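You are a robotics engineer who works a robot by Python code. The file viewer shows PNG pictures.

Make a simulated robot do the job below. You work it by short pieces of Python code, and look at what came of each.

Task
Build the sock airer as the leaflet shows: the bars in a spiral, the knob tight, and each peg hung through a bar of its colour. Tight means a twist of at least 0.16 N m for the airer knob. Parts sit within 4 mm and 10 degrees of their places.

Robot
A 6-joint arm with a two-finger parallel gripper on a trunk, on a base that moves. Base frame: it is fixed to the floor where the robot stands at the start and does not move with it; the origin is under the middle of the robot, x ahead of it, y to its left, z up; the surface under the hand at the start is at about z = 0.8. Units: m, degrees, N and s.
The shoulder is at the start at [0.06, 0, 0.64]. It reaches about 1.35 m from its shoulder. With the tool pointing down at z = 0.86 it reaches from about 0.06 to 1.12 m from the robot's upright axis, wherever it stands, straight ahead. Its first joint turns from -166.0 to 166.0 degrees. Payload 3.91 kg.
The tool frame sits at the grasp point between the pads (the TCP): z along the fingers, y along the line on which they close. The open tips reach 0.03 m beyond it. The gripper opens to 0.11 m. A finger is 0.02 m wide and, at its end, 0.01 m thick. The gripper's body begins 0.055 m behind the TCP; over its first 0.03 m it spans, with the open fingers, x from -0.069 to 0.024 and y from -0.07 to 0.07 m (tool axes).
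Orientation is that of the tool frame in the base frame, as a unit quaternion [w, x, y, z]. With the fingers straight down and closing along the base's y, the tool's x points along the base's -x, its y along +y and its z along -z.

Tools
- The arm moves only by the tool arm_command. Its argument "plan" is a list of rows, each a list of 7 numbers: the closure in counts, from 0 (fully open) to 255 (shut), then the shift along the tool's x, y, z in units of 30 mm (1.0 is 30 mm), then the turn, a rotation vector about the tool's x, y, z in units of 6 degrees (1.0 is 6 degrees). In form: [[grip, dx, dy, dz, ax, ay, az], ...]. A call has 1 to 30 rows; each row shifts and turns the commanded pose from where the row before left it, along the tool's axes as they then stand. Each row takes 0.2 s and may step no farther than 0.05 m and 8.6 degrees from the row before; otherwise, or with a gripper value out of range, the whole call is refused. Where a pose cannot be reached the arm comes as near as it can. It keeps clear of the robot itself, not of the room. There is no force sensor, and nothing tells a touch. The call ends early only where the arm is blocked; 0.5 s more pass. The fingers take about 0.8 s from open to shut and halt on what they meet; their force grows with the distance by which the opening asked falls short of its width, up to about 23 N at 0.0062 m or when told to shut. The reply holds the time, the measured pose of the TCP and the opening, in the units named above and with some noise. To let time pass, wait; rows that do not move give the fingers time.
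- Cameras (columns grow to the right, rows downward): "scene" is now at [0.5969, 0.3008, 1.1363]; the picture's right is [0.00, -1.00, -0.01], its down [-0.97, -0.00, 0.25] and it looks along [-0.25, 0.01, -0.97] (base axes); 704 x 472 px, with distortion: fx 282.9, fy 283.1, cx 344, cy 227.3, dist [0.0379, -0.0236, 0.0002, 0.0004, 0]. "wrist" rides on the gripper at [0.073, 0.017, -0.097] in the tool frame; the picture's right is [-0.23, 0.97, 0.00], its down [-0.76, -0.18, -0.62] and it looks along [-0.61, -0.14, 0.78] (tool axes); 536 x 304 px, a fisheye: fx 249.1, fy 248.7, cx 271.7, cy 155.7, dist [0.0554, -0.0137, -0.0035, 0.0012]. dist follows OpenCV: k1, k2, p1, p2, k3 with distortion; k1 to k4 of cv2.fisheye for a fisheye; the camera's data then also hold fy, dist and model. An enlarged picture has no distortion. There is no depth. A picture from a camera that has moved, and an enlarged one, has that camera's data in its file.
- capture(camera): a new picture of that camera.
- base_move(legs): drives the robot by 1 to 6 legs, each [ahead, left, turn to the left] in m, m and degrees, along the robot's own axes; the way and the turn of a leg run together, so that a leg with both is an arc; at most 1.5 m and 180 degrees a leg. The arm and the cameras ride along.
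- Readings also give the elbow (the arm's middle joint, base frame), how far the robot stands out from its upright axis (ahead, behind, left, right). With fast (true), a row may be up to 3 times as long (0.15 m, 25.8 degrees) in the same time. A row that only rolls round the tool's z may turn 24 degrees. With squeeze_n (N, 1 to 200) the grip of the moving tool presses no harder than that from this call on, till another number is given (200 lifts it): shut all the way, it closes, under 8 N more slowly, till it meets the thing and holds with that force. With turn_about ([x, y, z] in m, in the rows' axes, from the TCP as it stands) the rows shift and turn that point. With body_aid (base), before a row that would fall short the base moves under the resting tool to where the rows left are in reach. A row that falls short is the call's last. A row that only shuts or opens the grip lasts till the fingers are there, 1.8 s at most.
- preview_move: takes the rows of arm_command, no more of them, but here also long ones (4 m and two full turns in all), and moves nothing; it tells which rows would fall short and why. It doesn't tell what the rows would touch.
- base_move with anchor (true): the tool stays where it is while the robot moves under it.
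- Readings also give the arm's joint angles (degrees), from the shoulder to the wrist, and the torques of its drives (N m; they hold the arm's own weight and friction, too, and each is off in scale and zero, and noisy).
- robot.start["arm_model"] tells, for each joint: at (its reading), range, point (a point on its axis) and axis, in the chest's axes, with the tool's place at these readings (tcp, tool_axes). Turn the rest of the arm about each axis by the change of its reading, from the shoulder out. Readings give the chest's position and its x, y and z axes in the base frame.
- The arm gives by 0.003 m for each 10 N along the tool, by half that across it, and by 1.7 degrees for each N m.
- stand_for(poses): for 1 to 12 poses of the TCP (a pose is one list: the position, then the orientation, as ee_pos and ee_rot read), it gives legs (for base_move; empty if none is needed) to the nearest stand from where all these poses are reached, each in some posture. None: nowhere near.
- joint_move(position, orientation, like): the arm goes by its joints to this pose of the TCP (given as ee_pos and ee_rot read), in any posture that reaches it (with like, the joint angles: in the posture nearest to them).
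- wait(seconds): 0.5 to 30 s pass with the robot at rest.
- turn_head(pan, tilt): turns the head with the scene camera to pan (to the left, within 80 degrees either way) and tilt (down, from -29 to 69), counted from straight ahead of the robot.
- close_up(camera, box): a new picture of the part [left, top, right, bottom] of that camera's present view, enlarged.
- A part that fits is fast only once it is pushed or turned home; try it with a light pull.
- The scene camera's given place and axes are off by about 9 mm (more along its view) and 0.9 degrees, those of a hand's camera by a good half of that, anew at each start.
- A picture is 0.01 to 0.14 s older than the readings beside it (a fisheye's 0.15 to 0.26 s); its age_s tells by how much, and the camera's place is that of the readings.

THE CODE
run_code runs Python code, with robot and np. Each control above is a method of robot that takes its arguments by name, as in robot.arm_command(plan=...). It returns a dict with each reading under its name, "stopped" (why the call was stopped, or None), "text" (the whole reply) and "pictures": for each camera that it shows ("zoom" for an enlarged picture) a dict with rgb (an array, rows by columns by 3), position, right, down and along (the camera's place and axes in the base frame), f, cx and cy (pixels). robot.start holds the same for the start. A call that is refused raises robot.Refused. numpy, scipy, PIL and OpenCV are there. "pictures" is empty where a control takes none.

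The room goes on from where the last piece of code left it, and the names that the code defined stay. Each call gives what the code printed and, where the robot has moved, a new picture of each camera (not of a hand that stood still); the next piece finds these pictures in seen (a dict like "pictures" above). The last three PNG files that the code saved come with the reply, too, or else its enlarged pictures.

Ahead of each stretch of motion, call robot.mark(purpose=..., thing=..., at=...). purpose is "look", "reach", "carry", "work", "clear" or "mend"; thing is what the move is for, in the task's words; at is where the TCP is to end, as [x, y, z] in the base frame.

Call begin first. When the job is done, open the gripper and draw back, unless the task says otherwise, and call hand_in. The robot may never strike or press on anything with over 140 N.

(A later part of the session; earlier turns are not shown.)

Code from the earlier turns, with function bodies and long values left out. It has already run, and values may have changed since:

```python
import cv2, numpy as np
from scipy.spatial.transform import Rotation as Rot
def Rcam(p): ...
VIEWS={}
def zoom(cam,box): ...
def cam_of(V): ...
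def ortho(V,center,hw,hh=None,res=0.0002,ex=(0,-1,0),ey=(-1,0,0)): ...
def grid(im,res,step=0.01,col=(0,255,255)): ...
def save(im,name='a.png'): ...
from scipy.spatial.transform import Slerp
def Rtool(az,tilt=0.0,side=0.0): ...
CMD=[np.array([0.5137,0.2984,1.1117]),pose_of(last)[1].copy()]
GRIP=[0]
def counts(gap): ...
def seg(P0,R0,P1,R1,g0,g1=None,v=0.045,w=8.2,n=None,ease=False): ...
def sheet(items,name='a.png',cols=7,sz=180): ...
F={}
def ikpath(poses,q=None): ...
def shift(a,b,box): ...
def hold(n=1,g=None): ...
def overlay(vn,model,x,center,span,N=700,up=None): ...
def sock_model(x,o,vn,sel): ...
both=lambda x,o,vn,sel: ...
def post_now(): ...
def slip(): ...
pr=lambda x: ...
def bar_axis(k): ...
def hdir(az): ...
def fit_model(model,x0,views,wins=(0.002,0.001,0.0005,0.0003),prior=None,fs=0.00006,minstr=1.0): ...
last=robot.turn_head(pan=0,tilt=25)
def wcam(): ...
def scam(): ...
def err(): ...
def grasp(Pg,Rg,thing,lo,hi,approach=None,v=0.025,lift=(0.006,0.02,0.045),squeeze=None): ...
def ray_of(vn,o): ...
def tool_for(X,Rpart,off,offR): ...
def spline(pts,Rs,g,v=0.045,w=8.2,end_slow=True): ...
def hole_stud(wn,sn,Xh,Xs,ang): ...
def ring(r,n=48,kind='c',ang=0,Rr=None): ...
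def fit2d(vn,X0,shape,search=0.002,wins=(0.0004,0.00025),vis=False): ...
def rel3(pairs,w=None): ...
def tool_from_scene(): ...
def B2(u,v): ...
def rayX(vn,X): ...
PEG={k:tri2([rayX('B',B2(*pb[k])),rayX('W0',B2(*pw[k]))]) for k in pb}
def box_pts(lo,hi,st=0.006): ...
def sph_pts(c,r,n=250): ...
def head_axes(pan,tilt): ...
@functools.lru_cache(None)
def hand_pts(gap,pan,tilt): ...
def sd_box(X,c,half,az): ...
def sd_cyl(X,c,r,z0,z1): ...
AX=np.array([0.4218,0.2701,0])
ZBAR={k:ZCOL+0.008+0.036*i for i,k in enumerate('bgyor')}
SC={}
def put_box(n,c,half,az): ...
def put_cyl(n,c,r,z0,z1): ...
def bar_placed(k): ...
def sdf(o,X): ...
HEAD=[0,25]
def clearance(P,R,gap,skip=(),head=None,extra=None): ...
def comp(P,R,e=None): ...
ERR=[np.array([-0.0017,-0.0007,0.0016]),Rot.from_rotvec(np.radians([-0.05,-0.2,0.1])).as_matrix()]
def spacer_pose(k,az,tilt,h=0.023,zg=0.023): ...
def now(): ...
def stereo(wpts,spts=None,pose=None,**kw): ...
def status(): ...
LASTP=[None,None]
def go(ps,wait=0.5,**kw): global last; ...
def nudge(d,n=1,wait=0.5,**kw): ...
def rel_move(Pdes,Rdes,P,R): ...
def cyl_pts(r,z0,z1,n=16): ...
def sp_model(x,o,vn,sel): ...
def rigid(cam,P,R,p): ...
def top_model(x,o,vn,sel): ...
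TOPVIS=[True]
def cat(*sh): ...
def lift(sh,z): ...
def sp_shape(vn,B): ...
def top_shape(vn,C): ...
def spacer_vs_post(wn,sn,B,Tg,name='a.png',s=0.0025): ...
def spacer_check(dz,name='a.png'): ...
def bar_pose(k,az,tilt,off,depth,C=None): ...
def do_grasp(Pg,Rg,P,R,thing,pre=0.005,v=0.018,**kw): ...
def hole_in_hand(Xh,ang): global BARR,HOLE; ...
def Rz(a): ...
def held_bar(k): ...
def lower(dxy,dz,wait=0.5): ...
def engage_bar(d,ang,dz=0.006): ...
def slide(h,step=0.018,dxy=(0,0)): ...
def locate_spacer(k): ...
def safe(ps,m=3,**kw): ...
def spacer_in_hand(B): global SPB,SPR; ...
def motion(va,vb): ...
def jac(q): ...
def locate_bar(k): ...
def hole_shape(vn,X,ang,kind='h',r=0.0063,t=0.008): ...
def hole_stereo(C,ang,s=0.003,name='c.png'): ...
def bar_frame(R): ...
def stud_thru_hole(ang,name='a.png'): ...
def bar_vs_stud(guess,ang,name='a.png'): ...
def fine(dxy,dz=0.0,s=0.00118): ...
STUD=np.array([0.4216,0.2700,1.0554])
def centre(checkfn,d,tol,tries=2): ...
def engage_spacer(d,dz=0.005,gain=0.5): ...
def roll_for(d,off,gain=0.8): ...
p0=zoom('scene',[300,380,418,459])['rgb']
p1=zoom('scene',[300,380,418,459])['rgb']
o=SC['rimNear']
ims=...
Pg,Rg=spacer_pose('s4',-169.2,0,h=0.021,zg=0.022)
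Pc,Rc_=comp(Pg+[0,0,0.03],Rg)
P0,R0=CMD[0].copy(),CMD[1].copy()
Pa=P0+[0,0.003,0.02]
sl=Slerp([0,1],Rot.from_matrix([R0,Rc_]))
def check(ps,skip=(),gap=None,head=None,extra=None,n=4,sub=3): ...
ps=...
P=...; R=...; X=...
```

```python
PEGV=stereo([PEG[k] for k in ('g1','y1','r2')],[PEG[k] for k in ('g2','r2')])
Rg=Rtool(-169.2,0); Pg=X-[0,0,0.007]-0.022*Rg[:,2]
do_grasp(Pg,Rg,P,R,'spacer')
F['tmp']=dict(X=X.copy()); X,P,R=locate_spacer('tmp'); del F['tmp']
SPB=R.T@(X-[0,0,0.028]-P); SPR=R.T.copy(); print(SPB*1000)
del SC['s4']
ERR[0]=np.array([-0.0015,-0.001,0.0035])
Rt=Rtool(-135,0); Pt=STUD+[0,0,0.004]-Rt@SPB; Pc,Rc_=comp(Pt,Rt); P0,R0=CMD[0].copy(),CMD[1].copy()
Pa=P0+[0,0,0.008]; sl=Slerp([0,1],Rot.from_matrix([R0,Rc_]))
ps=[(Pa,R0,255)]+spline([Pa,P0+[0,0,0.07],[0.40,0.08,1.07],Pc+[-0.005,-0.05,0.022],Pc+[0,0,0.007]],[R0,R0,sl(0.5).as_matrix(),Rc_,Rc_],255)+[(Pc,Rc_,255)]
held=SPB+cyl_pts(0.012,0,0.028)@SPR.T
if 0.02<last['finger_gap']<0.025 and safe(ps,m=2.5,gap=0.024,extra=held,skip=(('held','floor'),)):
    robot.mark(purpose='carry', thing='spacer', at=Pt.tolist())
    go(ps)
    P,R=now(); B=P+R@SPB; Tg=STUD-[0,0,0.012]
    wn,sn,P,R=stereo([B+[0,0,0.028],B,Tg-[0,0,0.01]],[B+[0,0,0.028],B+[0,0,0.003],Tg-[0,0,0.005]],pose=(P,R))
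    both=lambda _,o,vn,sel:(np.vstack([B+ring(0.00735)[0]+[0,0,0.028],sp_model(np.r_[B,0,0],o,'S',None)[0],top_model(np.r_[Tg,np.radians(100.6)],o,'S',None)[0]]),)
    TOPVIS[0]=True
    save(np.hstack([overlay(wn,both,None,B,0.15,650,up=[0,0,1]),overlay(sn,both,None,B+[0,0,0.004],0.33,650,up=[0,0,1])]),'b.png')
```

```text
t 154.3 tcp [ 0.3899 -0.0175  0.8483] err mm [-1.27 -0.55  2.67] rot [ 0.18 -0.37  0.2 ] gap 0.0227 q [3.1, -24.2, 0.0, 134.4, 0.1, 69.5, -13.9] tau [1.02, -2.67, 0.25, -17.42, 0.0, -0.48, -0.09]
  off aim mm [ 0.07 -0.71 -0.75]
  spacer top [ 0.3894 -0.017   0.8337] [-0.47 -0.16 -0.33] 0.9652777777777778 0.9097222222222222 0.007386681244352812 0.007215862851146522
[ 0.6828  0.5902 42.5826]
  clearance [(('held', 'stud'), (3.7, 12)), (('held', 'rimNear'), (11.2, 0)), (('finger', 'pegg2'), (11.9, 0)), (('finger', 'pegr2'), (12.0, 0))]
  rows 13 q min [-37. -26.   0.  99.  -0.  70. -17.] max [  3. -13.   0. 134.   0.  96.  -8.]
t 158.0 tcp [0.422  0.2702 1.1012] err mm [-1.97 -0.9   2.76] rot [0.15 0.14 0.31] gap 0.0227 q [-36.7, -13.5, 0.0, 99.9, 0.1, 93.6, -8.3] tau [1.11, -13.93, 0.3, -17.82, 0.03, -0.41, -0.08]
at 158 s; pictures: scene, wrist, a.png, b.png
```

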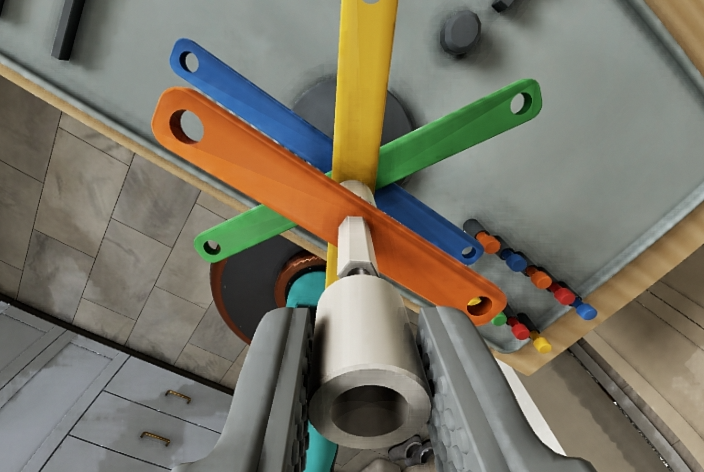

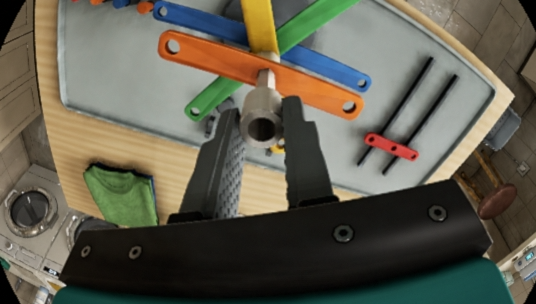

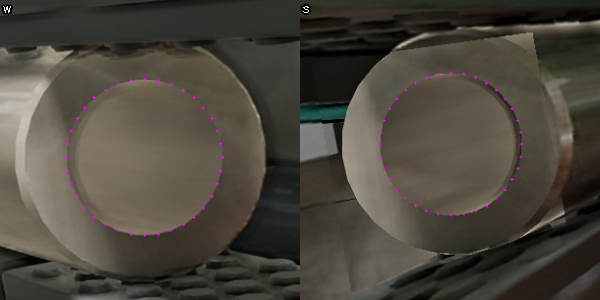

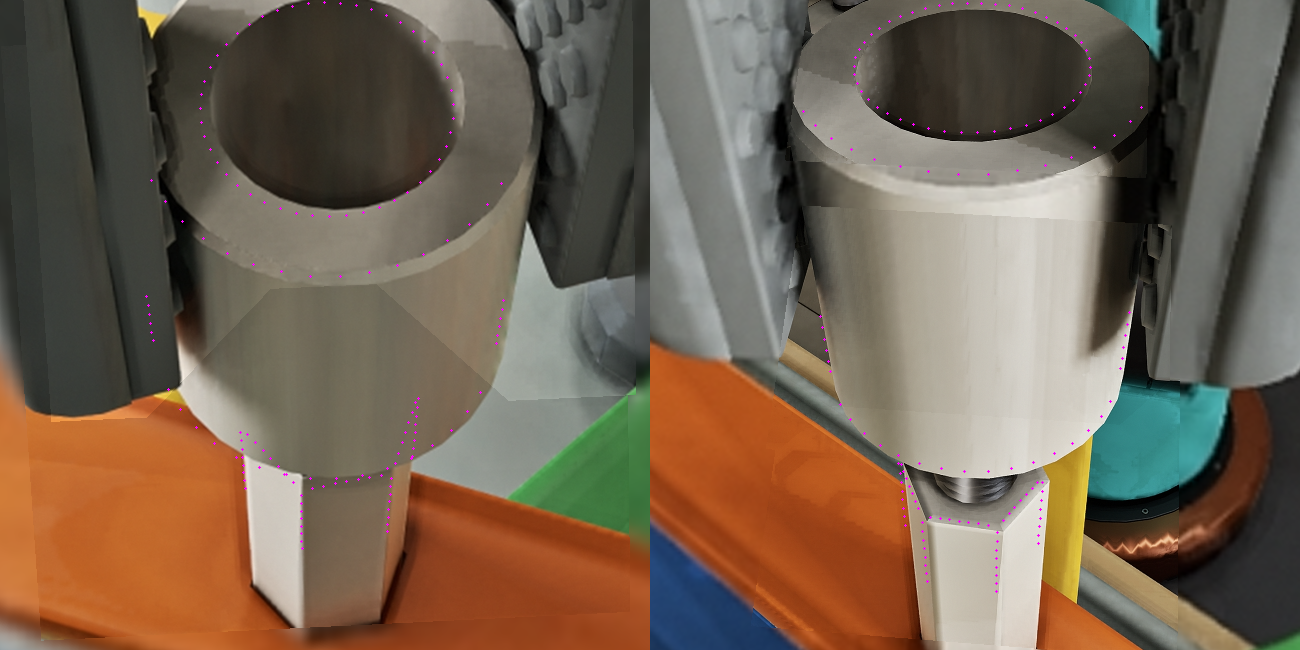

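```python
def hidden_by_cyl(X,o,C,r,z0,z1):
    """is the sight line from o to X cut by the upright cylinder?"""
    ts=np.linspace(0.005,0.999,400); L=X[:,None]+(o-X)[:,None]*ts[None,:,None]
    return ((np.linalg.norm(L[...,:2]-C[:2],axis=2)<r)&(L[...,2]>z0)&(L[...,2]<z1)).any(1)
def hidden_by_fingers(X,vn,gap):
    P,R=VIEWS[vn]['tool']; o=R.T@(cam_of(VIEWS[vn])['position']-P); Xt=(X-P)@R
    ts=np.linspace(0.002,0.999,300); L=Xt[:,None]+(o-Xt)[:,None]*ts[None,:,None]
    y=np.abs(L[...,1]); return ((np.abs(L[...,0])<0.0115)&(y>gap/2)&(y<gap/2+0.02)&(L[...,2]<0.031)).any(1)
def side_shapes(vn,B,Tg):
    o=cam_of(VIEWS[vn])['position']; ol=o-B; a=np.arctan2(ol[1],ol[0]); b=np.arccos(0.01195/np.linalg.norm(ol[:2]))
    X=[];T=[]
    for s in (-1,1):
        hs=np.linspace(0.0015,0.008,6); X.append(np.c_[np.full(6,0.01195*np.cos(a+s*b)),np.full(6,0.01195*np.sin(a+s*b)),hs]); T.append(np.tile([0,0,1.],(6,1)))
    t=a+np.linspace(-1,1,40)*1.3; X.append(np.c_[0.01195*np.cos(t),0.01195*np.sin(t),np.full(40,0.0008)]); T.append(np.c_[-np.sin(t),np.cos(t),0*t])
    X=np.vstack(X);T=np.vstack(T); k=~hidden_by_fingers(B+X,vn,0.024); sp=(X[k],T[k])
    an=np.radians(100.6+np.arange(6)*60.); Nf=np.c_[np.cos(an),np.sin(an),0*an]; Vx=0.006928*np.c_[np.cos(an+np.pi/6),np.sin(an+np.pi/6),0*an]
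    vis=Nf@(o-Tg)-0.006>0.001; X=[];T=[]
    for k in range(6):
        if vis[k] or vis[(k+1)%6]:
            for h in np.linspace(0.001,0.026,18): X.append(Vx[k]-[0,0,h]); T.append([0,0,1])
        if vis[k]:
            A_,B_=Vx[k-1],Vx[k]
            for s in np.linspace(0.12,0.88,9): X.append(A_+(B_-A_)*s); T.append((B_-A_)/np.linalg.norm(B_-A_))
    X=np.array(X);T=np.array(T); k=~hidden_by_cyl(Tg+X,o,B,0.0126,B[2],B[2]+0.028)&~hidden_by_fingers(Tg+X,vn,0.024)
    return sp,(X[k],T[k])
def spacer_side(wn,sn,B,Tg,name='a.png'):
    it=[];rows=[];rhs=[];out=[]
    for vn in (wn,sn):
        sp,_=side_shapes(vn,B,Tg); a=fit2d(vn,B,sp,search=0.0015)
        _,po=side_shapes(vn,a['X'],Tg); b=fit2d(vn,Tg,po,search=0.002)
        it+=[(f"{vn} spacer {a['inl']:.2f}",a['vis']),(f"post {b['inl']:.2f}",b['vis'])]
        lat=np.cross(b['d'],[0,0,1]); lat/=np.linalg.norm(lat); ver=np.cross(lat,b['d']); ntop=int((np.abs(po[1][:,2])<0.5).sum())
        out.append((lat,(b['X']-a['X'])@lat,ver,(b['X']-a['X'])@ver,ntop))
        print('  ',vn,'sideways dir',lat.round(2),'%.2f mm'%(out[-1][1]*1000),'| up dir',ver.round(2),'%.2f mm'%(out[-1][3]*1000),'top edge points',ntop)
    sheet(it,name,sz=350); return out
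out=spacer_side(wn,sn,B,Tg)
A_=np.array([out[0][0],out[1][0],out[1][2],[0,0,0.15]]); b_=np.array([out[0][1],out[1][1],out[1][3],0.15*(Tg-B)[2]])
print('lateral only',np.linalg.solve(A_[:2,:2],b_[:2])*1000,'with z by pose',np.linalg.lstsq(A_,b_,rcond=None)[0]*1000,'by pose',(Tg-B)*1000)
```

```text
W77 sideways dir [ 0.47 -0.88  0.  ] -0.12 mm | up dir [0.8  0.42 0.42] -5.72 mm top edge points 1
   S77 sideways dir [-0.77  0.64  0.  ] -0.32 mm | up dir [-0.53 -0.63  0.57] -8.86 mm top edge points 23
lateral only [0.9382 0.6306] with z by pose [  0.6977   0.4319 -14.52  ] by pose [  0.6521  -0.1648 -15.2609]
at 158 s; pictures: a.png
```

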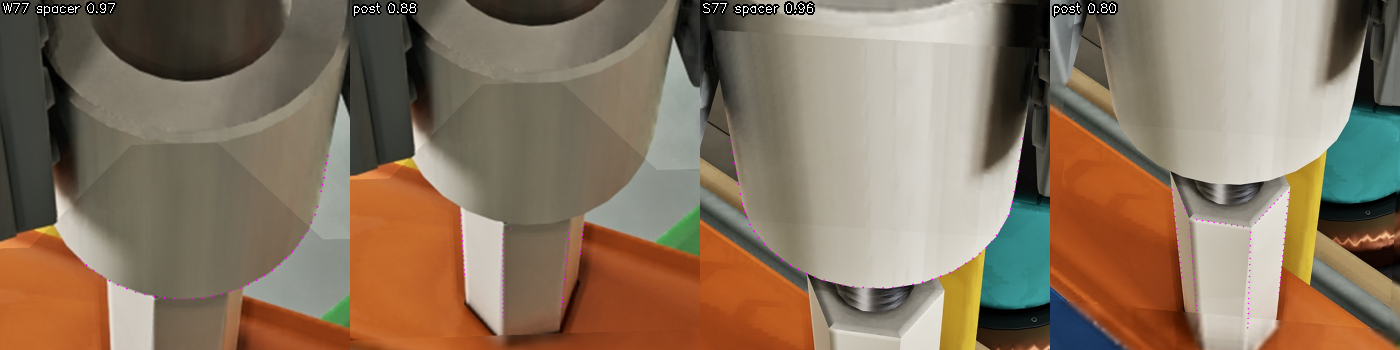

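```python
lower(np.array([0.00058,0.0004,0]),-0.0132)
P,R=now(); B=P+R@SPB; Tg=B+[0,0,-0.0013]
wn,sn,P,R=stereo([B,Tg-[0,0,0.018],Tg-[0,0,0.034]],[B+[0,0,0.003],Tg-[0,0,0.015],Tg-[0,0,0.034]],pose=(P,R))
out=spacer_side(wn,sn,B,Tg)
A_=np.array([out[0][0],out[1][0]]); d=np.r_[np.linalg.solve(A_[:,:2],[out[0][1],out[1][1]]),0]; print('lateral only',d*1000,'by pose',(STUD-[0,0,0.012]-B)*1000)
```

```text
t 159.5 tcp [0.4231 0.2711 1.0881] err mm [-1.49 -0.4   2.77] rot [0.11 0.15 0.26] gap 0.0227 q [-36.8, -13.5, 0.0, 101.3, 0.1, 92.2, -8.3] tau [1.24, -13.95, 0.27, -17.78, 0.1, -0.44, -0.08]
   W78 sideways dir [ 0.46 -0.89  0.  ] 0.10 mm | up dir [0.79 0.41 0.45] -1.18 mm top edge points 0
   S78 sideways dir [-0.77  0.64  0.  ] -0.12 mm | up dir [-0.49 -0.58  0.65] -0.38 mm top edge points 0
lateral only [ 0.1066 -0.0531  0.    ] by pose [-0.3971 -1.0414 -2.0769]
at 159 s; pictures: scene, wrist, a.png
```

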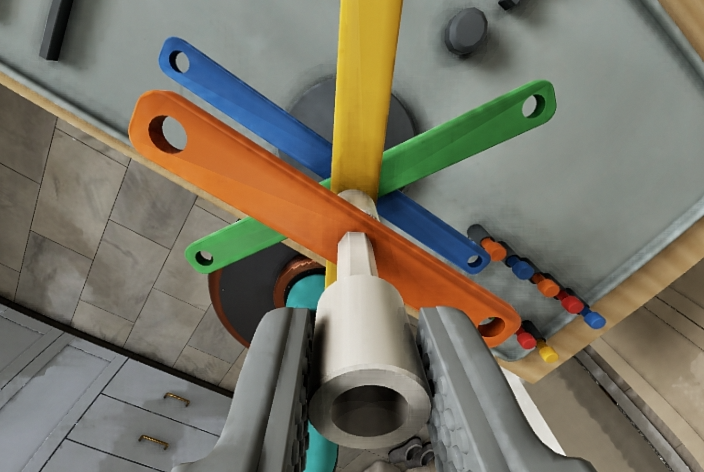

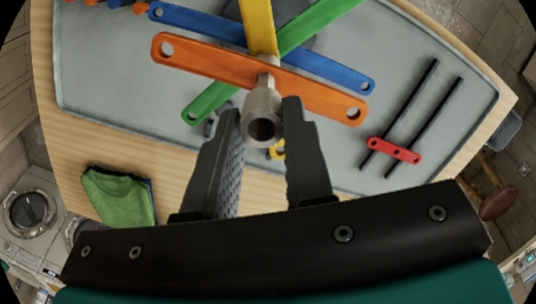

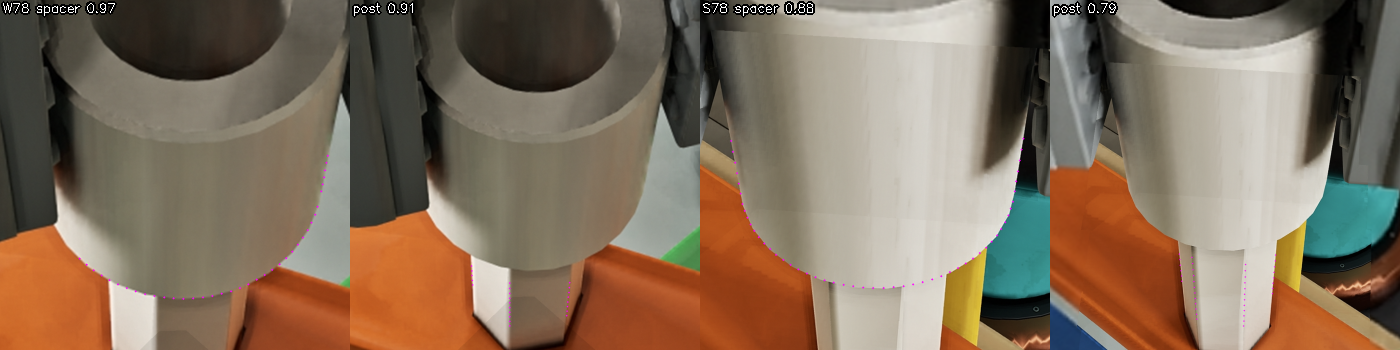

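```python
def touch_step(dz,lat=(0,0)):
    P0=CMD[0].copy(); z0=LASTP[0][2]; tau0=np.array(last['joint torques']); l=np.r_[lat,0]
    pw=robot.capture(camera='scene')['pictures']['scene']['rgb']
    go([(P0+l+[0,0,-dz*f],CMD[1].copy(),255) for f in (0.25,0.6,1)])
    dt=last['joint torques']-tau0; print('  went down %.1f of %.1f mm, torque change'%((z0-LASTP[0][2])*1000,dz*1000),dt.round(1))
    return dt[3]<1.3 and z0-LASTP[0][2]>dz-0.0016,pw
ok,pw=touch_step(0.004)
s=shift(pw,robot.capture(camera='scene')['pictures']['scene']['rgb'],(305,350,435,455)); print(s)
if ok and abs(s[1])<1.5:
    h=0.036+0.0013-0.004-0.0008; P,R=LASTP
    robot.mark(purpose='carry', thing='spacer', at=(P-[0,0,h]).tolist())
    go(slide(h),wait=0); print('bottom by pose',LASTP[0]+LASTP[1]@SPB,'seat',ZBAR['o'])
```

```text
t 161.0 tcp [0.4222 0.2708 1.0842] err mm [-2.42 -0.7   2.95] rot [0.15 0.14 0.23] gap 0.0227 q [-36.7, -13.6, 0.0, 101.8, 0.1, 91.8, -8.3] tau [1.12, -13.88, 0.26, -17.71, 0.05, -0.39, -0.09]
  went down 3.8 of 4.0 mm, torque change [-0.1  0.1 -0.   0.1 -0.   0.  -0. ]
(np.float64(0.031947147101163864), np.float64(0.07637530565261841), np.float32(0.9959636))
t 162.3 tcp [0.4233 0.2711 1.0518] err mm [-1.32 -0.4   2.99] rot [0.08 0.1  0.26] gap 0.0227 q [-36.7, -13.8, 0.0, 105.4, 0.1, 88.4, -8.3] tau [1.56, -13.53, 0.46, -17.71, 0.07, -0.5, -0.11]
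bottom by pose [0.4222 0.271  1.0092] seat 1.0077
at 162 s; pictures: scene, wrist
```

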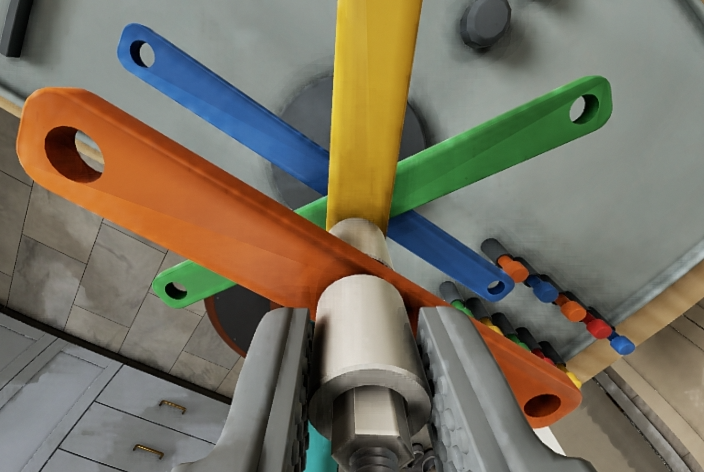

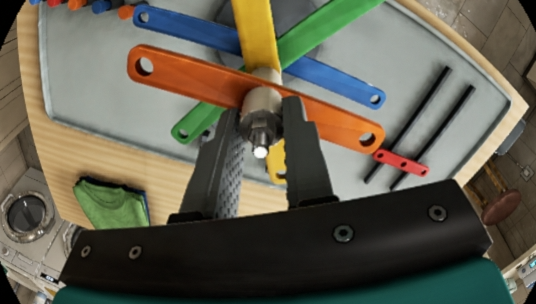

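```python
robot.mark(purpose='clear', thing='spacer', at=(LASTP[0]+[0,0.02,0.04]).tolist())
p0=robot.capture(camera='scene')['pictures']['scene']['rgb']
go(hold(1,counts(0.034)),wait=0)
p1=robot.capture(camera='scene')['pictures']['scene']['rgb']; save(np.hstack([p0,p1]),'b.png')
put_cyl('sp4',AX,0.012,ZBAR['o'],ZBAR['o']+0.028)
Pg,Rg=bar_pose('r',bar_axis('r')[0]-180,15,0.036,0.006); print(clearance(Pg,Rg,0.034)[:4])
Pc,Rc_=comp(Pg+[0,0,0.024],Rg); P0,R0=CMD[0].copy(),CMD[1].copy(); sl=Slerp([0,1],Rot.from_matrix([R0,Rc_]))
Pa=P0+[0.003,0.003,0.02]; Pb=P0+[0.012,0.014,0.042]
ps=[(Pa,R0,GRIP[0]),(Pb,R0,GRIP[0])]+spline([Pb,P0+[0.025,0.09,0.04],[0.455,0.53,0.99],Pc+[0,-0.015,0.03],Pc],[R0,sl(0.25).as_matrix(),sl(0.75).as_matrix(),Rc_,Rc_],GRIP[0])
if safe(ps):
    robot.mark(purpose='reach', thing='red bar', at=Pg.tolist())
    go(ps); X,P,R,ok=hole_stereo(F['rH']['X'],100.7)
    if ok:
        Pg,Rg=bar_pose('r',bar_axis('r')[0]-180,15,0.036,0.006,X)
        do_grasp(Pg,Rg,P,R,'red bar')
        X,P,R,ok=hole_stereo(X,100.7,name='a.png'); HOLE=R.T@(X-P); BARR=bar_frame(R)
```

```text
t 163.6 tcp [0.4231 0.27   1.0511] err mm [-1.48 -1.5   2.34] rot [-0.31 -0.22  0.31] gap 0.0339 q [-36.9, -13.9, 0.0, 105.5, -0.3, 88.4, -8.1] tau [1.55, -13.98, 0.69, -17.7, 0.06, -0.48, -0.13]
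[(1.2, 'finger', 'railL'), (5.0, 'finger', 'barr'), (11.4, 'finger', 'floor'), (40.6, 'head', 'rimL')]
  clearance [(('finger', 'sp4'), (4.4, 0)), (('finger', 'post'), (9.4, 0)), (('finger', 'stud'), (12.4, 0)), (('finger', 'barr'), (16.1, 12))]
  rows 13 q min [-60. -13.   0.  86. -10.  85. -39.] max [-37.  21.   0. 103.   0.  95.  -8.]
t 167.2 tcp [0.459  0.6324 0.8719] err mm [-2.79 -0.74  3.  ] rot [-0.04 -0.06  0.07] gap 0.0339 q [-60.5, 19.9, 0.0, 86.3, -9.7, 85.2, -38.4] tau [1.41, -49.38, 0.35, -17.07, -0.1, -0.16, -0.05]
  hole [0.4688 0.5886 0.8255] [ 0.26 -0.56  0.09] in tool [31.24 -1.52 56.45] 1.0 1.0
t 168.6 tcp [0.4605 0.6315 0.8483] err mm [-2.81 -0.78  2.85] rot [-0.19 -0.01 -0.05] gap 0.0231 q [-60.3, 20.4, 0.0, 88.0, -9.8, 83.1, -38.2] tau [0.65, -48.2, 0.64, -16.32, 0.09, -0.27, -0.06]
  off aim mm [-0.03 -0.04 -0.15]
  hole [0.4685 0.5886 0.8253] [-0.29  0.04 -0.2 ] in tool [36.11  0.11 33.63] 0.91 1.0
  bar direction by the pads 100.70
at 169 s; pictures: scene, wrist, b.png, c.png, a.png
```

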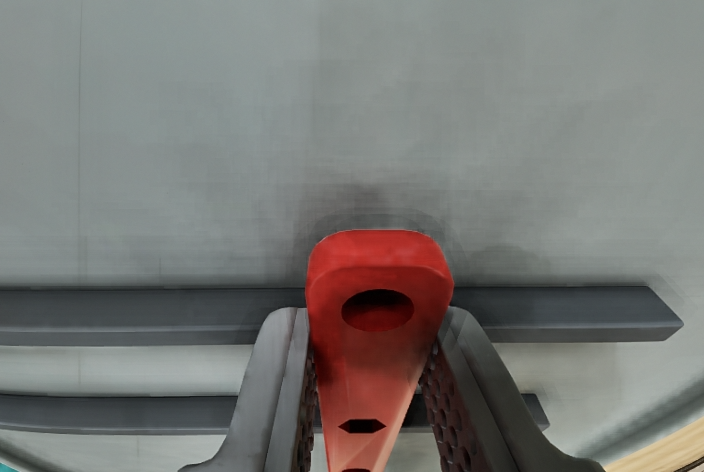

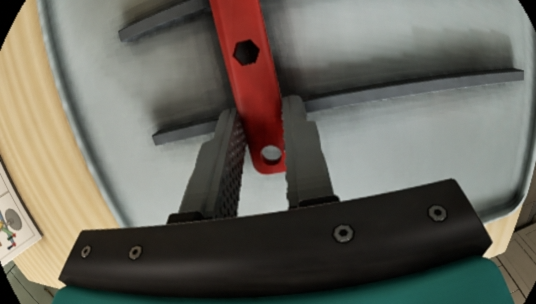

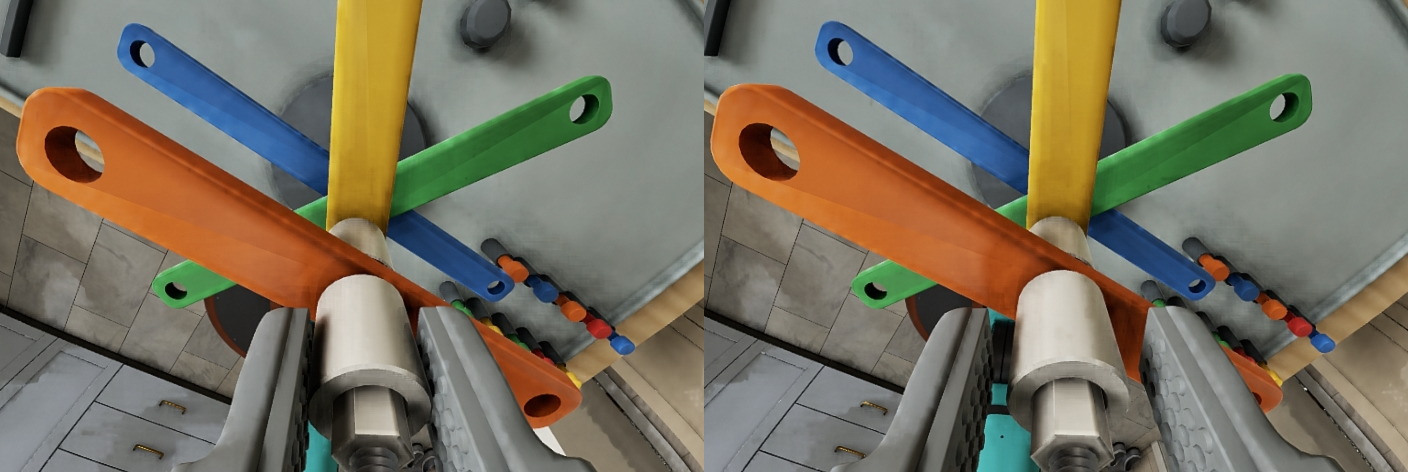

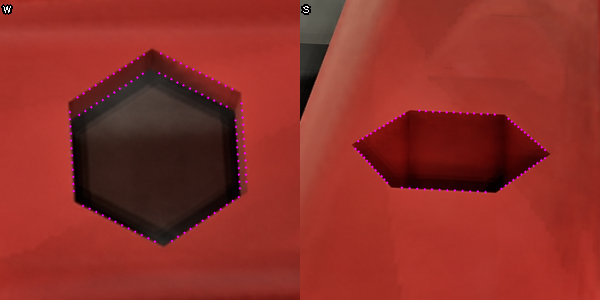

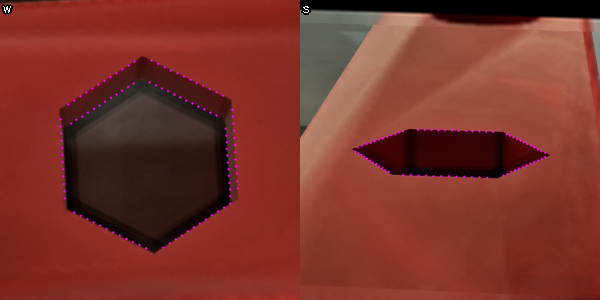

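```python
del SC['barr']
ERR[0]=np.array([-0.002,-0.001,0.003])
Pt,Rt=tool_for(STUD+[0,0,0.012],Rz(160.6),HOLE,BARR); Pc,Rc_=comp(Pt,Rt); P0,R0=CMD[0].copy(),CMD[1].copy(); Pa=P0+[0,0,0.007]
sl=Slerp([0,1],Rot.from_matrix([R0,Rc_]))
ps=[(Pa,R0,255)]+spline([Pa,P0+[-0.003,-0.008,0.055],[0.425,0.51,1.06],[0.385,0.36,Pc[2]+0.02],Pc+[0,0,0.007]],[R0,R0,sl(0.5).as_matrix(),sl(0.9).as_matrix(),Rc_],255)+[(Pc,Rc_,255)]
if ok and safe(ps,m=2.5,gap=0.024,extra=held_bar('r'),skip=(('held','railL'),('held','railR'),('finger','railL'))):
    robot.mark(purpose='carry', thing='red bar', at=Pt.tolist())
    go(ps); d=stud_thru_hole(160.6,'b.png')
    if np.linalg.norm(d[:2])<0.003 and abs(d[2]+0.012)<0.003:
        lower(d*0.7,d[2]-0.0023); d=bar_vs_stud(np.array([0,0,0.0023]),160.6)
```

```text
clearance [(('held', 'stud'), (3.6, 13)), (('finger', 'floor'), (12.4, 0)), (('held', 'floor'), (12.6, 0)), (('held', 'post'), (15.6, 13))]
  rows 14 q min [ -60.  -18.    0.   84.  -15.   83. -112.] max [-48.  21.   0. 106. -10.  93. -39.]
t 172.3 tcp [0.3808 0.2839 1.0897] err mm [-1.67 -1.72  2.23] rot [-0.09 -0.34  0.32] gap 0.0231 q [-48.4, -18.2, 0.0, 105.7, -14.3, 86.7, -112.2] tau [1.18, -8.94, 0.39, -18.21, -0.15, -0.42, -0.05]
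  hole moved in grip mm [ 0.09 -0.28 -0.14] stud at [0.4209 0.2702 1.0554] stud top - hole mm [ -1.23   0.85 -11.44]
t 174.0 tcp [0.3796 0.2845 1.0766] err mm [-2.03 -1.75  2.95] rot [ 0.02 -0.29  0.27] gap 0.0231 q [-48.6, -18.4, 0.0, 107.2, -14.3, 85.5, -111.7] tau [1.05, -8.57, 0.46, -17.99, -0.22, -0.49, -0.1]
  stud top - hole mm [0.19 0.38 1.78] misfit [0.02, 0.02] hole by pose [0.4208 0.2699 1.0538]
at 174 s; pictures: scene, wrist, b.png, a.png
```

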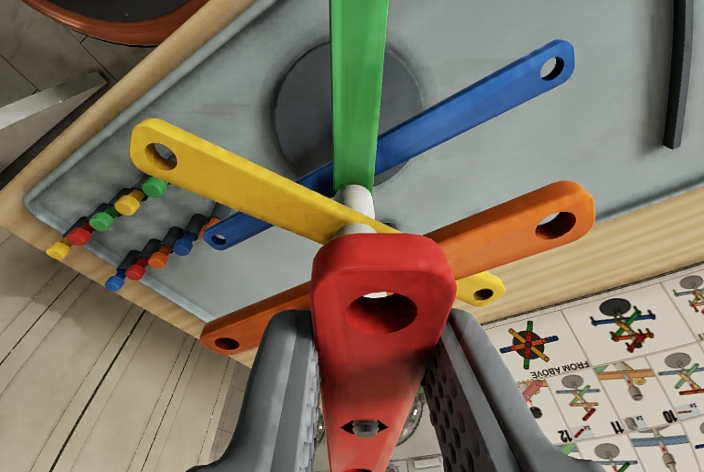

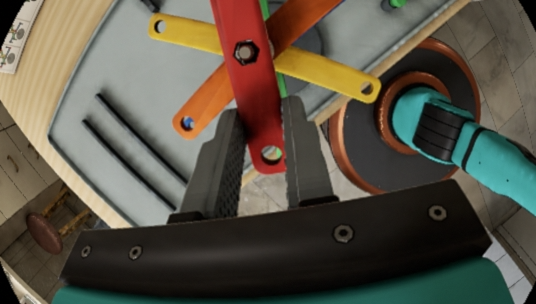

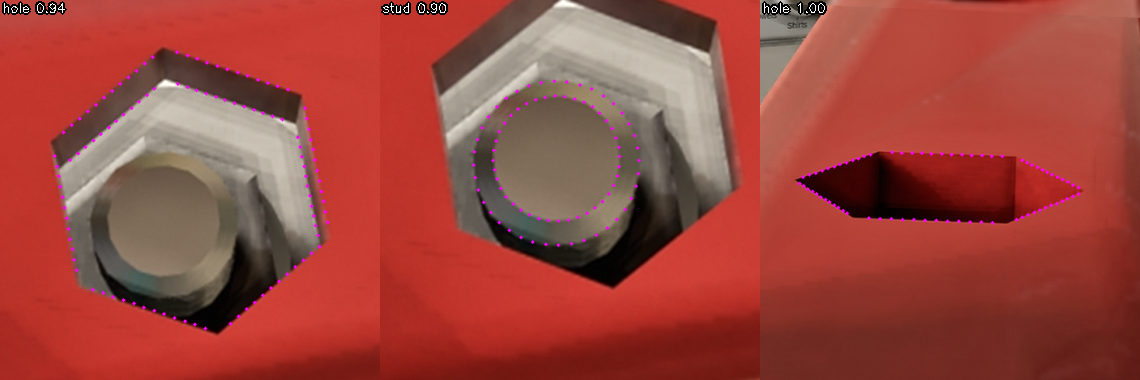

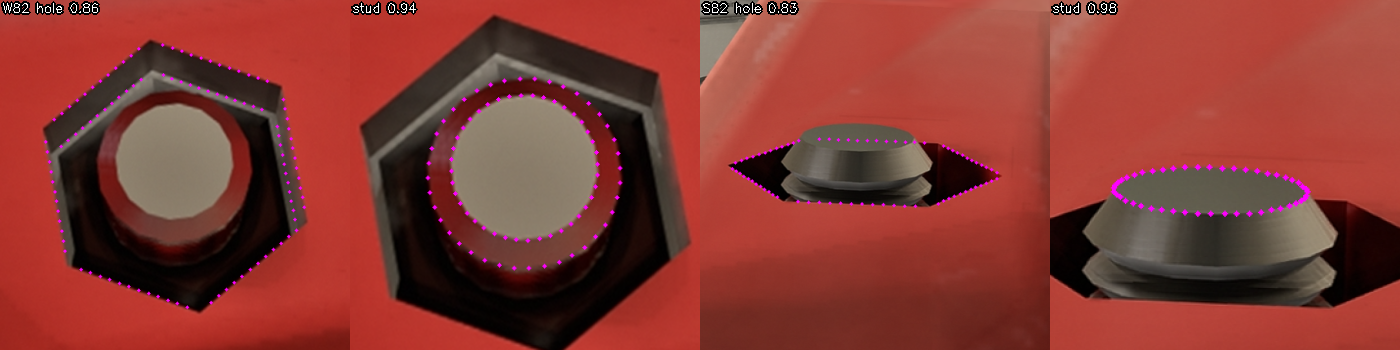

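```python
import inspect
t0=np.array(last['joint torques'])
robot.mark(purpose='carry', thing='red bar', at=(LASTP[0]+[0,0,-0.010]).tolist())
d2=engage_bar(d*[0.5,0.5,1],160.6,dz=0.0045)
print('torque change',(np.array(last['joint torques'])-t0).round(2))
```

```text
t 175.6 tcp [0.3792 0.2844 1.0719] err mm [-2.54 -1.93  2.7 ] rot [-0.   -0.3   0.34] gap 0.0231 q [-48.7, -18.4, 0.0, 107.7, -14.4, 85.0, -111.5] tau [1.18, -9.02, 0.4, -17.94, -0.18, -0.36, -0.1]
  stud top - hole mm [0.37 0.08 6.09] misfit [0.02, 0.02] hole by pose [0.4204 0.2699 1.049 ]
torque change [ 0.13 -0.45 -0.06  0.05  0.04  0.13  0.  ]
at 176 s; pictures: scene, wrist, a.png
```

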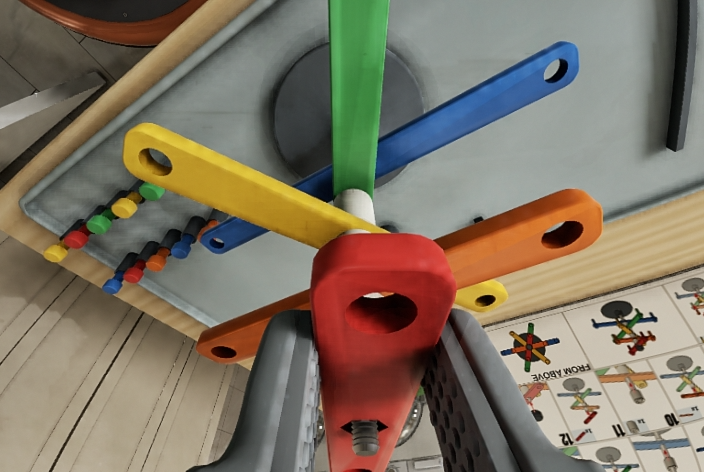

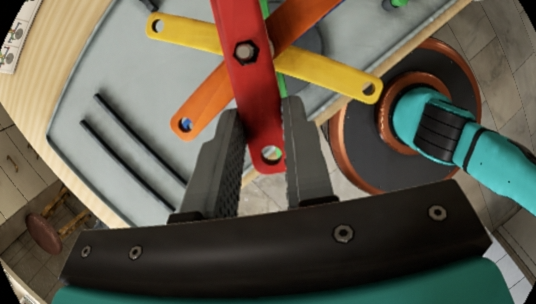

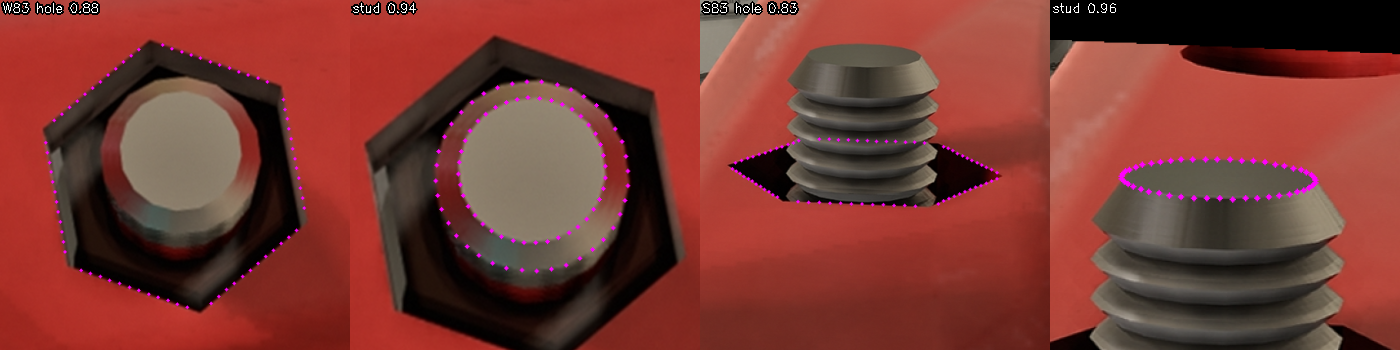

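```python
t0=np.array(last['joint torques'])
h=0.0119-d2[2]-0.0004
d3=engage_bar(d2*[0.4,0.4,1],160.6,dz=h)
print('torque change',(np.array(last['joint torques'])-t0).round(2))
```

```text
t 177.3 tcp [0.3799 0.2845 1.0668] err mm [-1.87 -1.91  3.02] rot [-0.01 -0.29  0.3 ] gap 0.0231 q [-48.5, -18.4, 0.0, 108.2, -14.3, 84.5, -111.5] tau [1.1, -8.76, 0.45, -17.93, -0.29, -0.42, -0.09]
  stud top - hole mm [-0.57 -0.29 10.61] misfit [0.71, 0.71] hole by pose [0.4212 0.2699 1.0439]
torque change [-0.08  0.26  0.05  0.01 -0.11 -0.06  0.01]
at 177 s; pictures: scene, wrist, a.png
```

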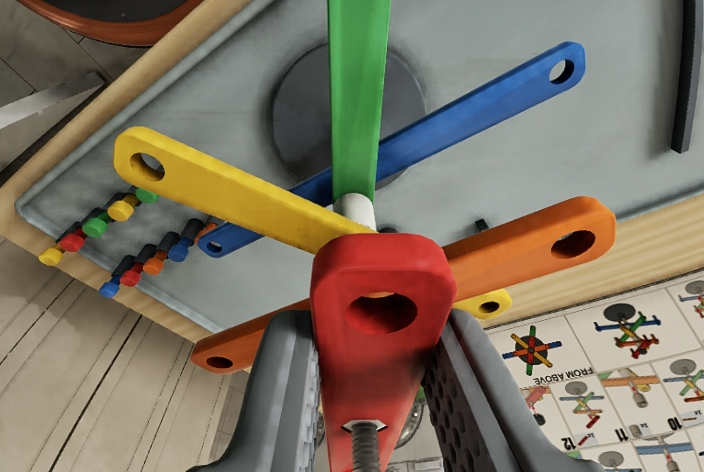

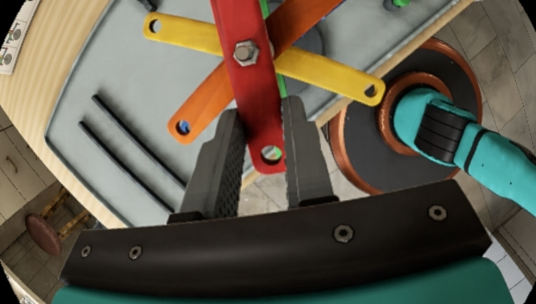

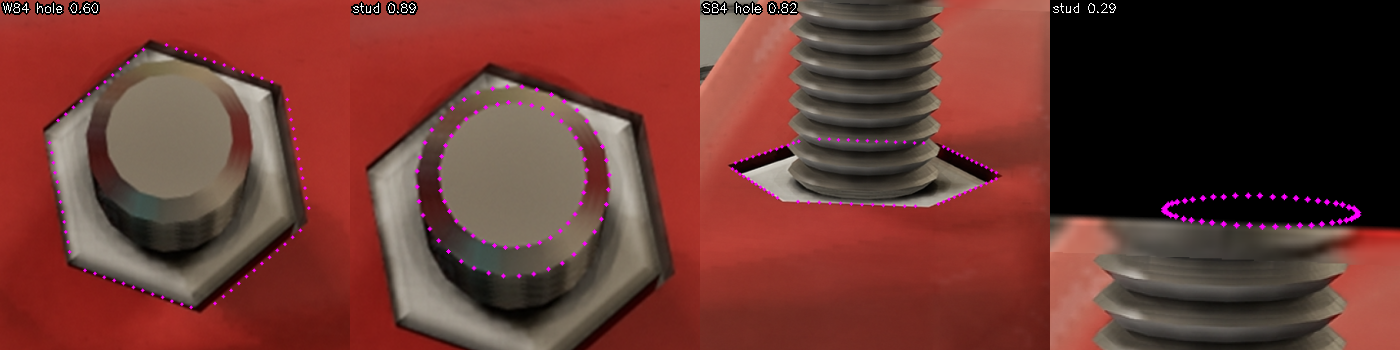

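```python
bar_placed('r')
print(list(SC.keys())); print(SC['knob']); print(F['knob'].keys(), F['knob']['X'])
KN=np.array([0.565,0.2725,0.827])
hp=hand_pts(0.05,*HEAD)
for k,v in hp.items(): print(k,len(v),v.min(0).round(3),v.max(0).round(3))
res=[]
for tilt,side in [(0,0)]:
    for az in range(-180,180,15):
        R=Rtool(az,tilt,side); P=np.array([KN[0],KN[1],0.8053+0.003+0.03])
        c=clearance(P,R,0.05,skip=('knob',)); c=[x for x in c if not (x[1].startswith('f') and x[2] in('floor','tray'))]
        print(az,c[:3])
```

```text
['floor', 'post', 'stud', 'disc', 'boss', 'collar', 'barb', 'railL', 'railR', 'pego1', 'pegb1', 'pego2', 'pegr1', 'pegb2', 'pegg1', 'pegy1', 'pegg2', 'pegr2', 'pegy2', 'knob', 'cradle40', 'cradle161', 'rimR', 'leaflet', 'sp1', 'rimFar', 'rimL', 'barg', 'rimNear', 'sp2', 'bary', 'sp3', 'baro', 'sp4', 'barr']
('c', array([0.5652, 0.2725, 0.8275]), 0.0175, 0.8053, 0.828)
dict_keys(['X', 'kind', 'r', 'ang', 'sd']) [0.5652 0.2725 0.8275]
finger 968 [-0.01  -0.043 -0.055] [0.01  0.043 0.03 ]
palm 1464 [-0.05 -0.06 -0.15] [ 0.045  0.06  -0.055]
wrist 600 [-0.072 -0.072 -0.277] [ 0.072  0.072 -0.133]
wcam 584 [ 0.03  -0.01  -0.135] [ 0.112  0.048 -0.083]
head 1210 [-0.117 -0.04  -0.162] [-0.027  0.04  -0.026]
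-180 [(-2.8, 'palm', 'barg'), (-2.7, 'wcam', 'bary'), (3.1, 'wrist', 'barr')]
-165 [(-3.4, 'wcam', 'barg'), (-2.8, 'palm', 'barg'), (0.6, 'wcam', 'bary')]
-150 [(-3.3, 'wcam', 'barg'), (-2.8, 'palm', 'barg'), (4.4, 'wrist', 'barr')]
-135 [(-3.4, 'wcam', 'barg'), (-2.8, 'palm', 'barg'), (2.6, 'wrist', 'barr')]
-120 [(-3.3, 'wcam', 'barg'), (-2.8, 'palm', 'barg'), (-2.7, 'finger', 'cradle161')]
-105 [(-2.8, 'palm', 'barg'), (-2.7, 'finger', 'cradle161'), (1.2, 'wcam', 'barg')]
-90 [(-2.8, 'palm', 'barg'), (-2.7, 'finger', 'cradle161'), (2.4, 'wrist', 'barr')]
-75 [(-2.8, 'palm', 'barg'), (2.2, 'finger', 'cradle161'), (3.9, 'wrist', 'barr')]
-60 [(-2.8, 'head', 'bary'), (-2.8, 'palm', 'barg'), (3.9, 'wrist', 'barr')]
-45 [(-2.8, 'head', 'bary'), (-2.8, 'palm', 'barg'), (4.7, 'wrist', 'barr')]
-30 [(-3.2, 'head', 'bary'), (-2.8, 'palm', 'barg'), (2.7, 'wrist', 'barr')]
-15 [(-3.9, 'head', 'barg'), (-3.5, 'head', 'bary'), (-2.8, 'palm', 'barg')]
0 [(-3.7, 'head', 'barg'), (-3.7, 'head', 'bary'), (-2.8, 'palm', 'barg')]
15 [(-3.7, 'head', 'barg'), (-2.8, 'palm', 'barg'), (2.5, 'wrist', 'barr')]
30 [(-3.9, 'head', 'barg'), (-2.8, 'palm', 'barg'), (4.1, 'wrist', 'barr')]
45 [(-3.2, 'head', 'barg'), (-2.8, 'palm', 'barg'), (4.0, 'wrist', 'barr')]
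60 [(-3.2, 'head', 'barg'), (-2.8, 'palm', 'barg'), (-2.7, 'finger', 'cradle161')]
75 [(-3.2, 'head', 'barg'), (-2.8, 'palm', 'barg'), (-2.7, 'finger', 'cradle161')]
90 [(-3.2, 'head', 'barg'), (-2.8, 'palm', 'barg'), (-2.7, 'finger', 'cradle161')]
105 [(-2.8, 'palm', 'barg'), (1.8, 'head', 'barg'), (2.2, 'finger', 'cradle161')]
120 [(-2.8, 'palm', 'barg'), (2.5, 'wrist', 'barr'), (10.1, 'finger', 'cradle161')]
135 [(-3.2, 'wcam', 'bary'), (-2.8, 'palm', 'barg'), (3.8, 'wrist', 'barr')]
150 [(-2.8, 'palm', 'barg'), (-2.7, 'wcam', 'bary'), (4.0, 'wrist', 'barr')]
165 [(-3.4, 'wcam', 'bary'), (-2.8, 'palm', 'barg'), (2.7, 'wrist', 'barr')]
at 177 s; pictures: none, as the robot has not moved
```

```python
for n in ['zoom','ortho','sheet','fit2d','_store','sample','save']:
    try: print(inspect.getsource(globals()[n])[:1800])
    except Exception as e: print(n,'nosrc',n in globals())
KN=F['knob']['X'].copy()
cand=[]
for vn,V in VIEWS.items():
    c=cam_of(V)
    zs=V.get('zs') or V.get('zooms')
    if vn==list(VIEWS)[0]: print(V.keys())
print(list(VIEWS.keys()))
```

```text
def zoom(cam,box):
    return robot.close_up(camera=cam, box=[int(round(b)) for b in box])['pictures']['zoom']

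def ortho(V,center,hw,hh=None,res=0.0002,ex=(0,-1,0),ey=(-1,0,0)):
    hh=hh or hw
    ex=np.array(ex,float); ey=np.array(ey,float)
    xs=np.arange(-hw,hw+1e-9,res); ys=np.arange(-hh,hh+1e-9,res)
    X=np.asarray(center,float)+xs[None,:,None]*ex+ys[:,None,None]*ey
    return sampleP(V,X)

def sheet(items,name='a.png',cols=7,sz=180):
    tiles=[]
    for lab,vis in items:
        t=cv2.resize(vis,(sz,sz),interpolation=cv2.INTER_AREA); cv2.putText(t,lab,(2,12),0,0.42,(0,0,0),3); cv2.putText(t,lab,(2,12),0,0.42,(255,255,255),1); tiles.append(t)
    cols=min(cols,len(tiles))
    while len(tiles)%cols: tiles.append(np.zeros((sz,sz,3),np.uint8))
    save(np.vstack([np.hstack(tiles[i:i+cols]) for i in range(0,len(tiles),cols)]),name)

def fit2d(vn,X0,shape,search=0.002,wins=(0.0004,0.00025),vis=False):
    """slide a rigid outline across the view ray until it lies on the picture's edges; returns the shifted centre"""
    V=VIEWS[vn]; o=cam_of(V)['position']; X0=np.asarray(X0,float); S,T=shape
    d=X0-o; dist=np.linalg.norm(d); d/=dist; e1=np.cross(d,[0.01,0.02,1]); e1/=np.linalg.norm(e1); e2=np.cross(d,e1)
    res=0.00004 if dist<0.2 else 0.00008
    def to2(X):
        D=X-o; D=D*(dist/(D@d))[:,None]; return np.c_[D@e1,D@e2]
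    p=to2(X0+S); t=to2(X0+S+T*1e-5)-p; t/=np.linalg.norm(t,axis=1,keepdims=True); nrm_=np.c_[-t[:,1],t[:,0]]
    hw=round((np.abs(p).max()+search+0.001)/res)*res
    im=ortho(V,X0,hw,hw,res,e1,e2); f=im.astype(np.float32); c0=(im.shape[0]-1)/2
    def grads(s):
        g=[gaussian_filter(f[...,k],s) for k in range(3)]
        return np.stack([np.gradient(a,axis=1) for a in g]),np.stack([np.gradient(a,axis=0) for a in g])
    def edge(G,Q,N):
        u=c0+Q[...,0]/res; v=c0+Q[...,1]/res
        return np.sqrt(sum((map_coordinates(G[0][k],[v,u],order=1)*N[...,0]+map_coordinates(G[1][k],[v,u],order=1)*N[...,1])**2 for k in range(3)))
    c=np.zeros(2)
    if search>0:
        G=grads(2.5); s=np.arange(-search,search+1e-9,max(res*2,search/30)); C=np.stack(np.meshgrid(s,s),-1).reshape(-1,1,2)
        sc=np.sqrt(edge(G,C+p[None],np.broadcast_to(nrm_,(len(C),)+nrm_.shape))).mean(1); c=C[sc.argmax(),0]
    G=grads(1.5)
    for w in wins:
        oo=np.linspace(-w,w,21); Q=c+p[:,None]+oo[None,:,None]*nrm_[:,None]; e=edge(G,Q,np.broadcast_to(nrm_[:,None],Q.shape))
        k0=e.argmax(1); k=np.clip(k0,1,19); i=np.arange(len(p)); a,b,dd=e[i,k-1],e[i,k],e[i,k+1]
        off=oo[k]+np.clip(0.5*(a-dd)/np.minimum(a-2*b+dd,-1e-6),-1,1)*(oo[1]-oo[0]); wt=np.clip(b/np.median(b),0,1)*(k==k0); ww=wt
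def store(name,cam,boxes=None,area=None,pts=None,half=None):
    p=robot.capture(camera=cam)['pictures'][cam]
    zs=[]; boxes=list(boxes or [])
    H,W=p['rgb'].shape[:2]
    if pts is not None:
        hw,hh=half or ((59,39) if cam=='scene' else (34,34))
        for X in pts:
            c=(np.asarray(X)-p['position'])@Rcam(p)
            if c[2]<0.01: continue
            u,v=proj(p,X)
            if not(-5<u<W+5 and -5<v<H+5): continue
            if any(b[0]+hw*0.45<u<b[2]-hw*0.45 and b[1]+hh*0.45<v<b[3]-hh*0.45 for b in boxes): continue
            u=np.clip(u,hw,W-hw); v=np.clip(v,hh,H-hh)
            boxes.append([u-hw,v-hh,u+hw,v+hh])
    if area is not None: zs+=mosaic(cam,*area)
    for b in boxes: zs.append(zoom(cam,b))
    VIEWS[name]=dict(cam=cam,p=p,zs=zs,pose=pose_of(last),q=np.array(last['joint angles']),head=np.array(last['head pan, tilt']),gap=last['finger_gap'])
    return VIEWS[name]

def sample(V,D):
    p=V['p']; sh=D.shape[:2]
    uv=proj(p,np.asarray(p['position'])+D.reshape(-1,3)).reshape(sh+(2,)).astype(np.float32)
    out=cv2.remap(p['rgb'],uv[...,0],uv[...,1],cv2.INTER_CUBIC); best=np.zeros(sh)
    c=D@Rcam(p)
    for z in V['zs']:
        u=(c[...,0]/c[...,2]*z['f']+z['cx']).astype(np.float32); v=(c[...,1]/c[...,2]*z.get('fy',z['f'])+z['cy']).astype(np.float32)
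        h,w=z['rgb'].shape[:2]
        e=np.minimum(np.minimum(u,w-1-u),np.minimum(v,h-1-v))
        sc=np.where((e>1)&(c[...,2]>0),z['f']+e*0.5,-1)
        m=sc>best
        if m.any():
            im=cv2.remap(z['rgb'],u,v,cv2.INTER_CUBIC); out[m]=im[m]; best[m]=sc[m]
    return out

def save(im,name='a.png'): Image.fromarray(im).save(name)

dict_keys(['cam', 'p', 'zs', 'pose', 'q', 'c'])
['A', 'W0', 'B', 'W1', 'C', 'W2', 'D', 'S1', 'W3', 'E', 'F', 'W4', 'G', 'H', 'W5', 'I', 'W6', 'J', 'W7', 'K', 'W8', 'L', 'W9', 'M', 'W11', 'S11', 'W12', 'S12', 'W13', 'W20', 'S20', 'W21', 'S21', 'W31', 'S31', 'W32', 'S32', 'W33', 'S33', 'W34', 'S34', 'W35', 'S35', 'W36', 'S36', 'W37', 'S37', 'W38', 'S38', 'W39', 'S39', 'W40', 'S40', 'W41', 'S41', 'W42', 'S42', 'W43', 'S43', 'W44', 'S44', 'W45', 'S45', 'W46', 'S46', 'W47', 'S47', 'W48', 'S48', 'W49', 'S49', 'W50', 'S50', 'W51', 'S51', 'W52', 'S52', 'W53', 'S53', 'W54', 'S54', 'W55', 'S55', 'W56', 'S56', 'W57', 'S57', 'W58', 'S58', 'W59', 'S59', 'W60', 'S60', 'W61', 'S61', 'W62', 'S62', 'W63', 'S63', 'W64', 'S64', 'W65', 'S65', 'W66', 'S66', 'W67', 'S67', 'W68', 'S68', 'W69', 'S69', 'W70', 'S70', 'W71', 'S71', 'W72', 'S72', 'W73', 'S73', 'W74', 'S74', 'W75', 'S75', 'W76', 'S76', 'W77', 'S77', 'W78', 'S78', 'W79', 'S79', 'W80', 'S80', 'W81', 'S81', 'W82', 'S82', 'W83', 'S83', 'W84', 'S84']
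at 177 s; pictures: none, as the robot has not moved
```

```python
def best_views(X,n=8):
    out=[]
    for vn,V in VIEWS.items():
        p=V['p']; c=cam_of(V); D=(X-c['position'])@Rcam(c)
        if D[2]<0.02: continue
        dist=np.linalg.norm(D); f=0
        for z in V['zs']:
            u=D[0]/D[2]*z['f']+z['cx']; v=D[1]/D[2]*z['f']+z['cy']; h,w=z['rgb'].shape[:2]
            if 20<u<w-20 and 20<v<h-20: f=max(f,z['f'])
        if f: out.append((f/dist,vn,dist,np.degrees(np.arcsin((c['position'][2]-X[2])/dist))))
    return sorted(out,reverse=True)[:n]
def view_at(vn,X,hw,res=None):
    o=cam_of(VIEWS[vn])['position']; d=X-o; d/=np.linalg.norm(d); e1=np.cross(d,[0.001,0.002,1]); e1/=np.linalg.norm(e1); e2=np.cross(d,e1)
    return ortho(VIEWS[vn],X,hw,hw,res or hw/200,e1,e2)
bv=best_views(KN-[0,0,0.01],12); print(bv)
sheet([(f'{vn} {el:.0f}',view_at(vn,KN-[0,0,0.01],0.03)) for _,vn,dist,el in bv],cols=4,sz=330)
```

```text
[(np.float64(9477.156336643062), 'W2', np.float64(0.1844329604695674), np.float64(51.065022745347214)), (np.float64(8414.021708493967), 'F', np.float64(0.20221007966766172), np.float64(23.8436646155484)), (np.float64(5534.682567749207), 'C', np.float64(0.2962590862129276), np.float64(56.57845791083306)), (np.float64(5342.284592181101), 'B', np.float64(0.3188523506391019), np.float64(83.84311761751997)), (np.float64(5170.37545005198), 'A', np.float64(0.33210354191642644), np.float64(75.92209800457836)), (np.float64(3763.250022450071), 'W0', np.float64(0.4066697643978569), np.float64(71.79791383826054)), (np.float64(3266.6611652694464), 'S60', np.float64(0.521327408580354), np.float64(2.7251028177175614))]
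at 177 s; pictures: a.png
```

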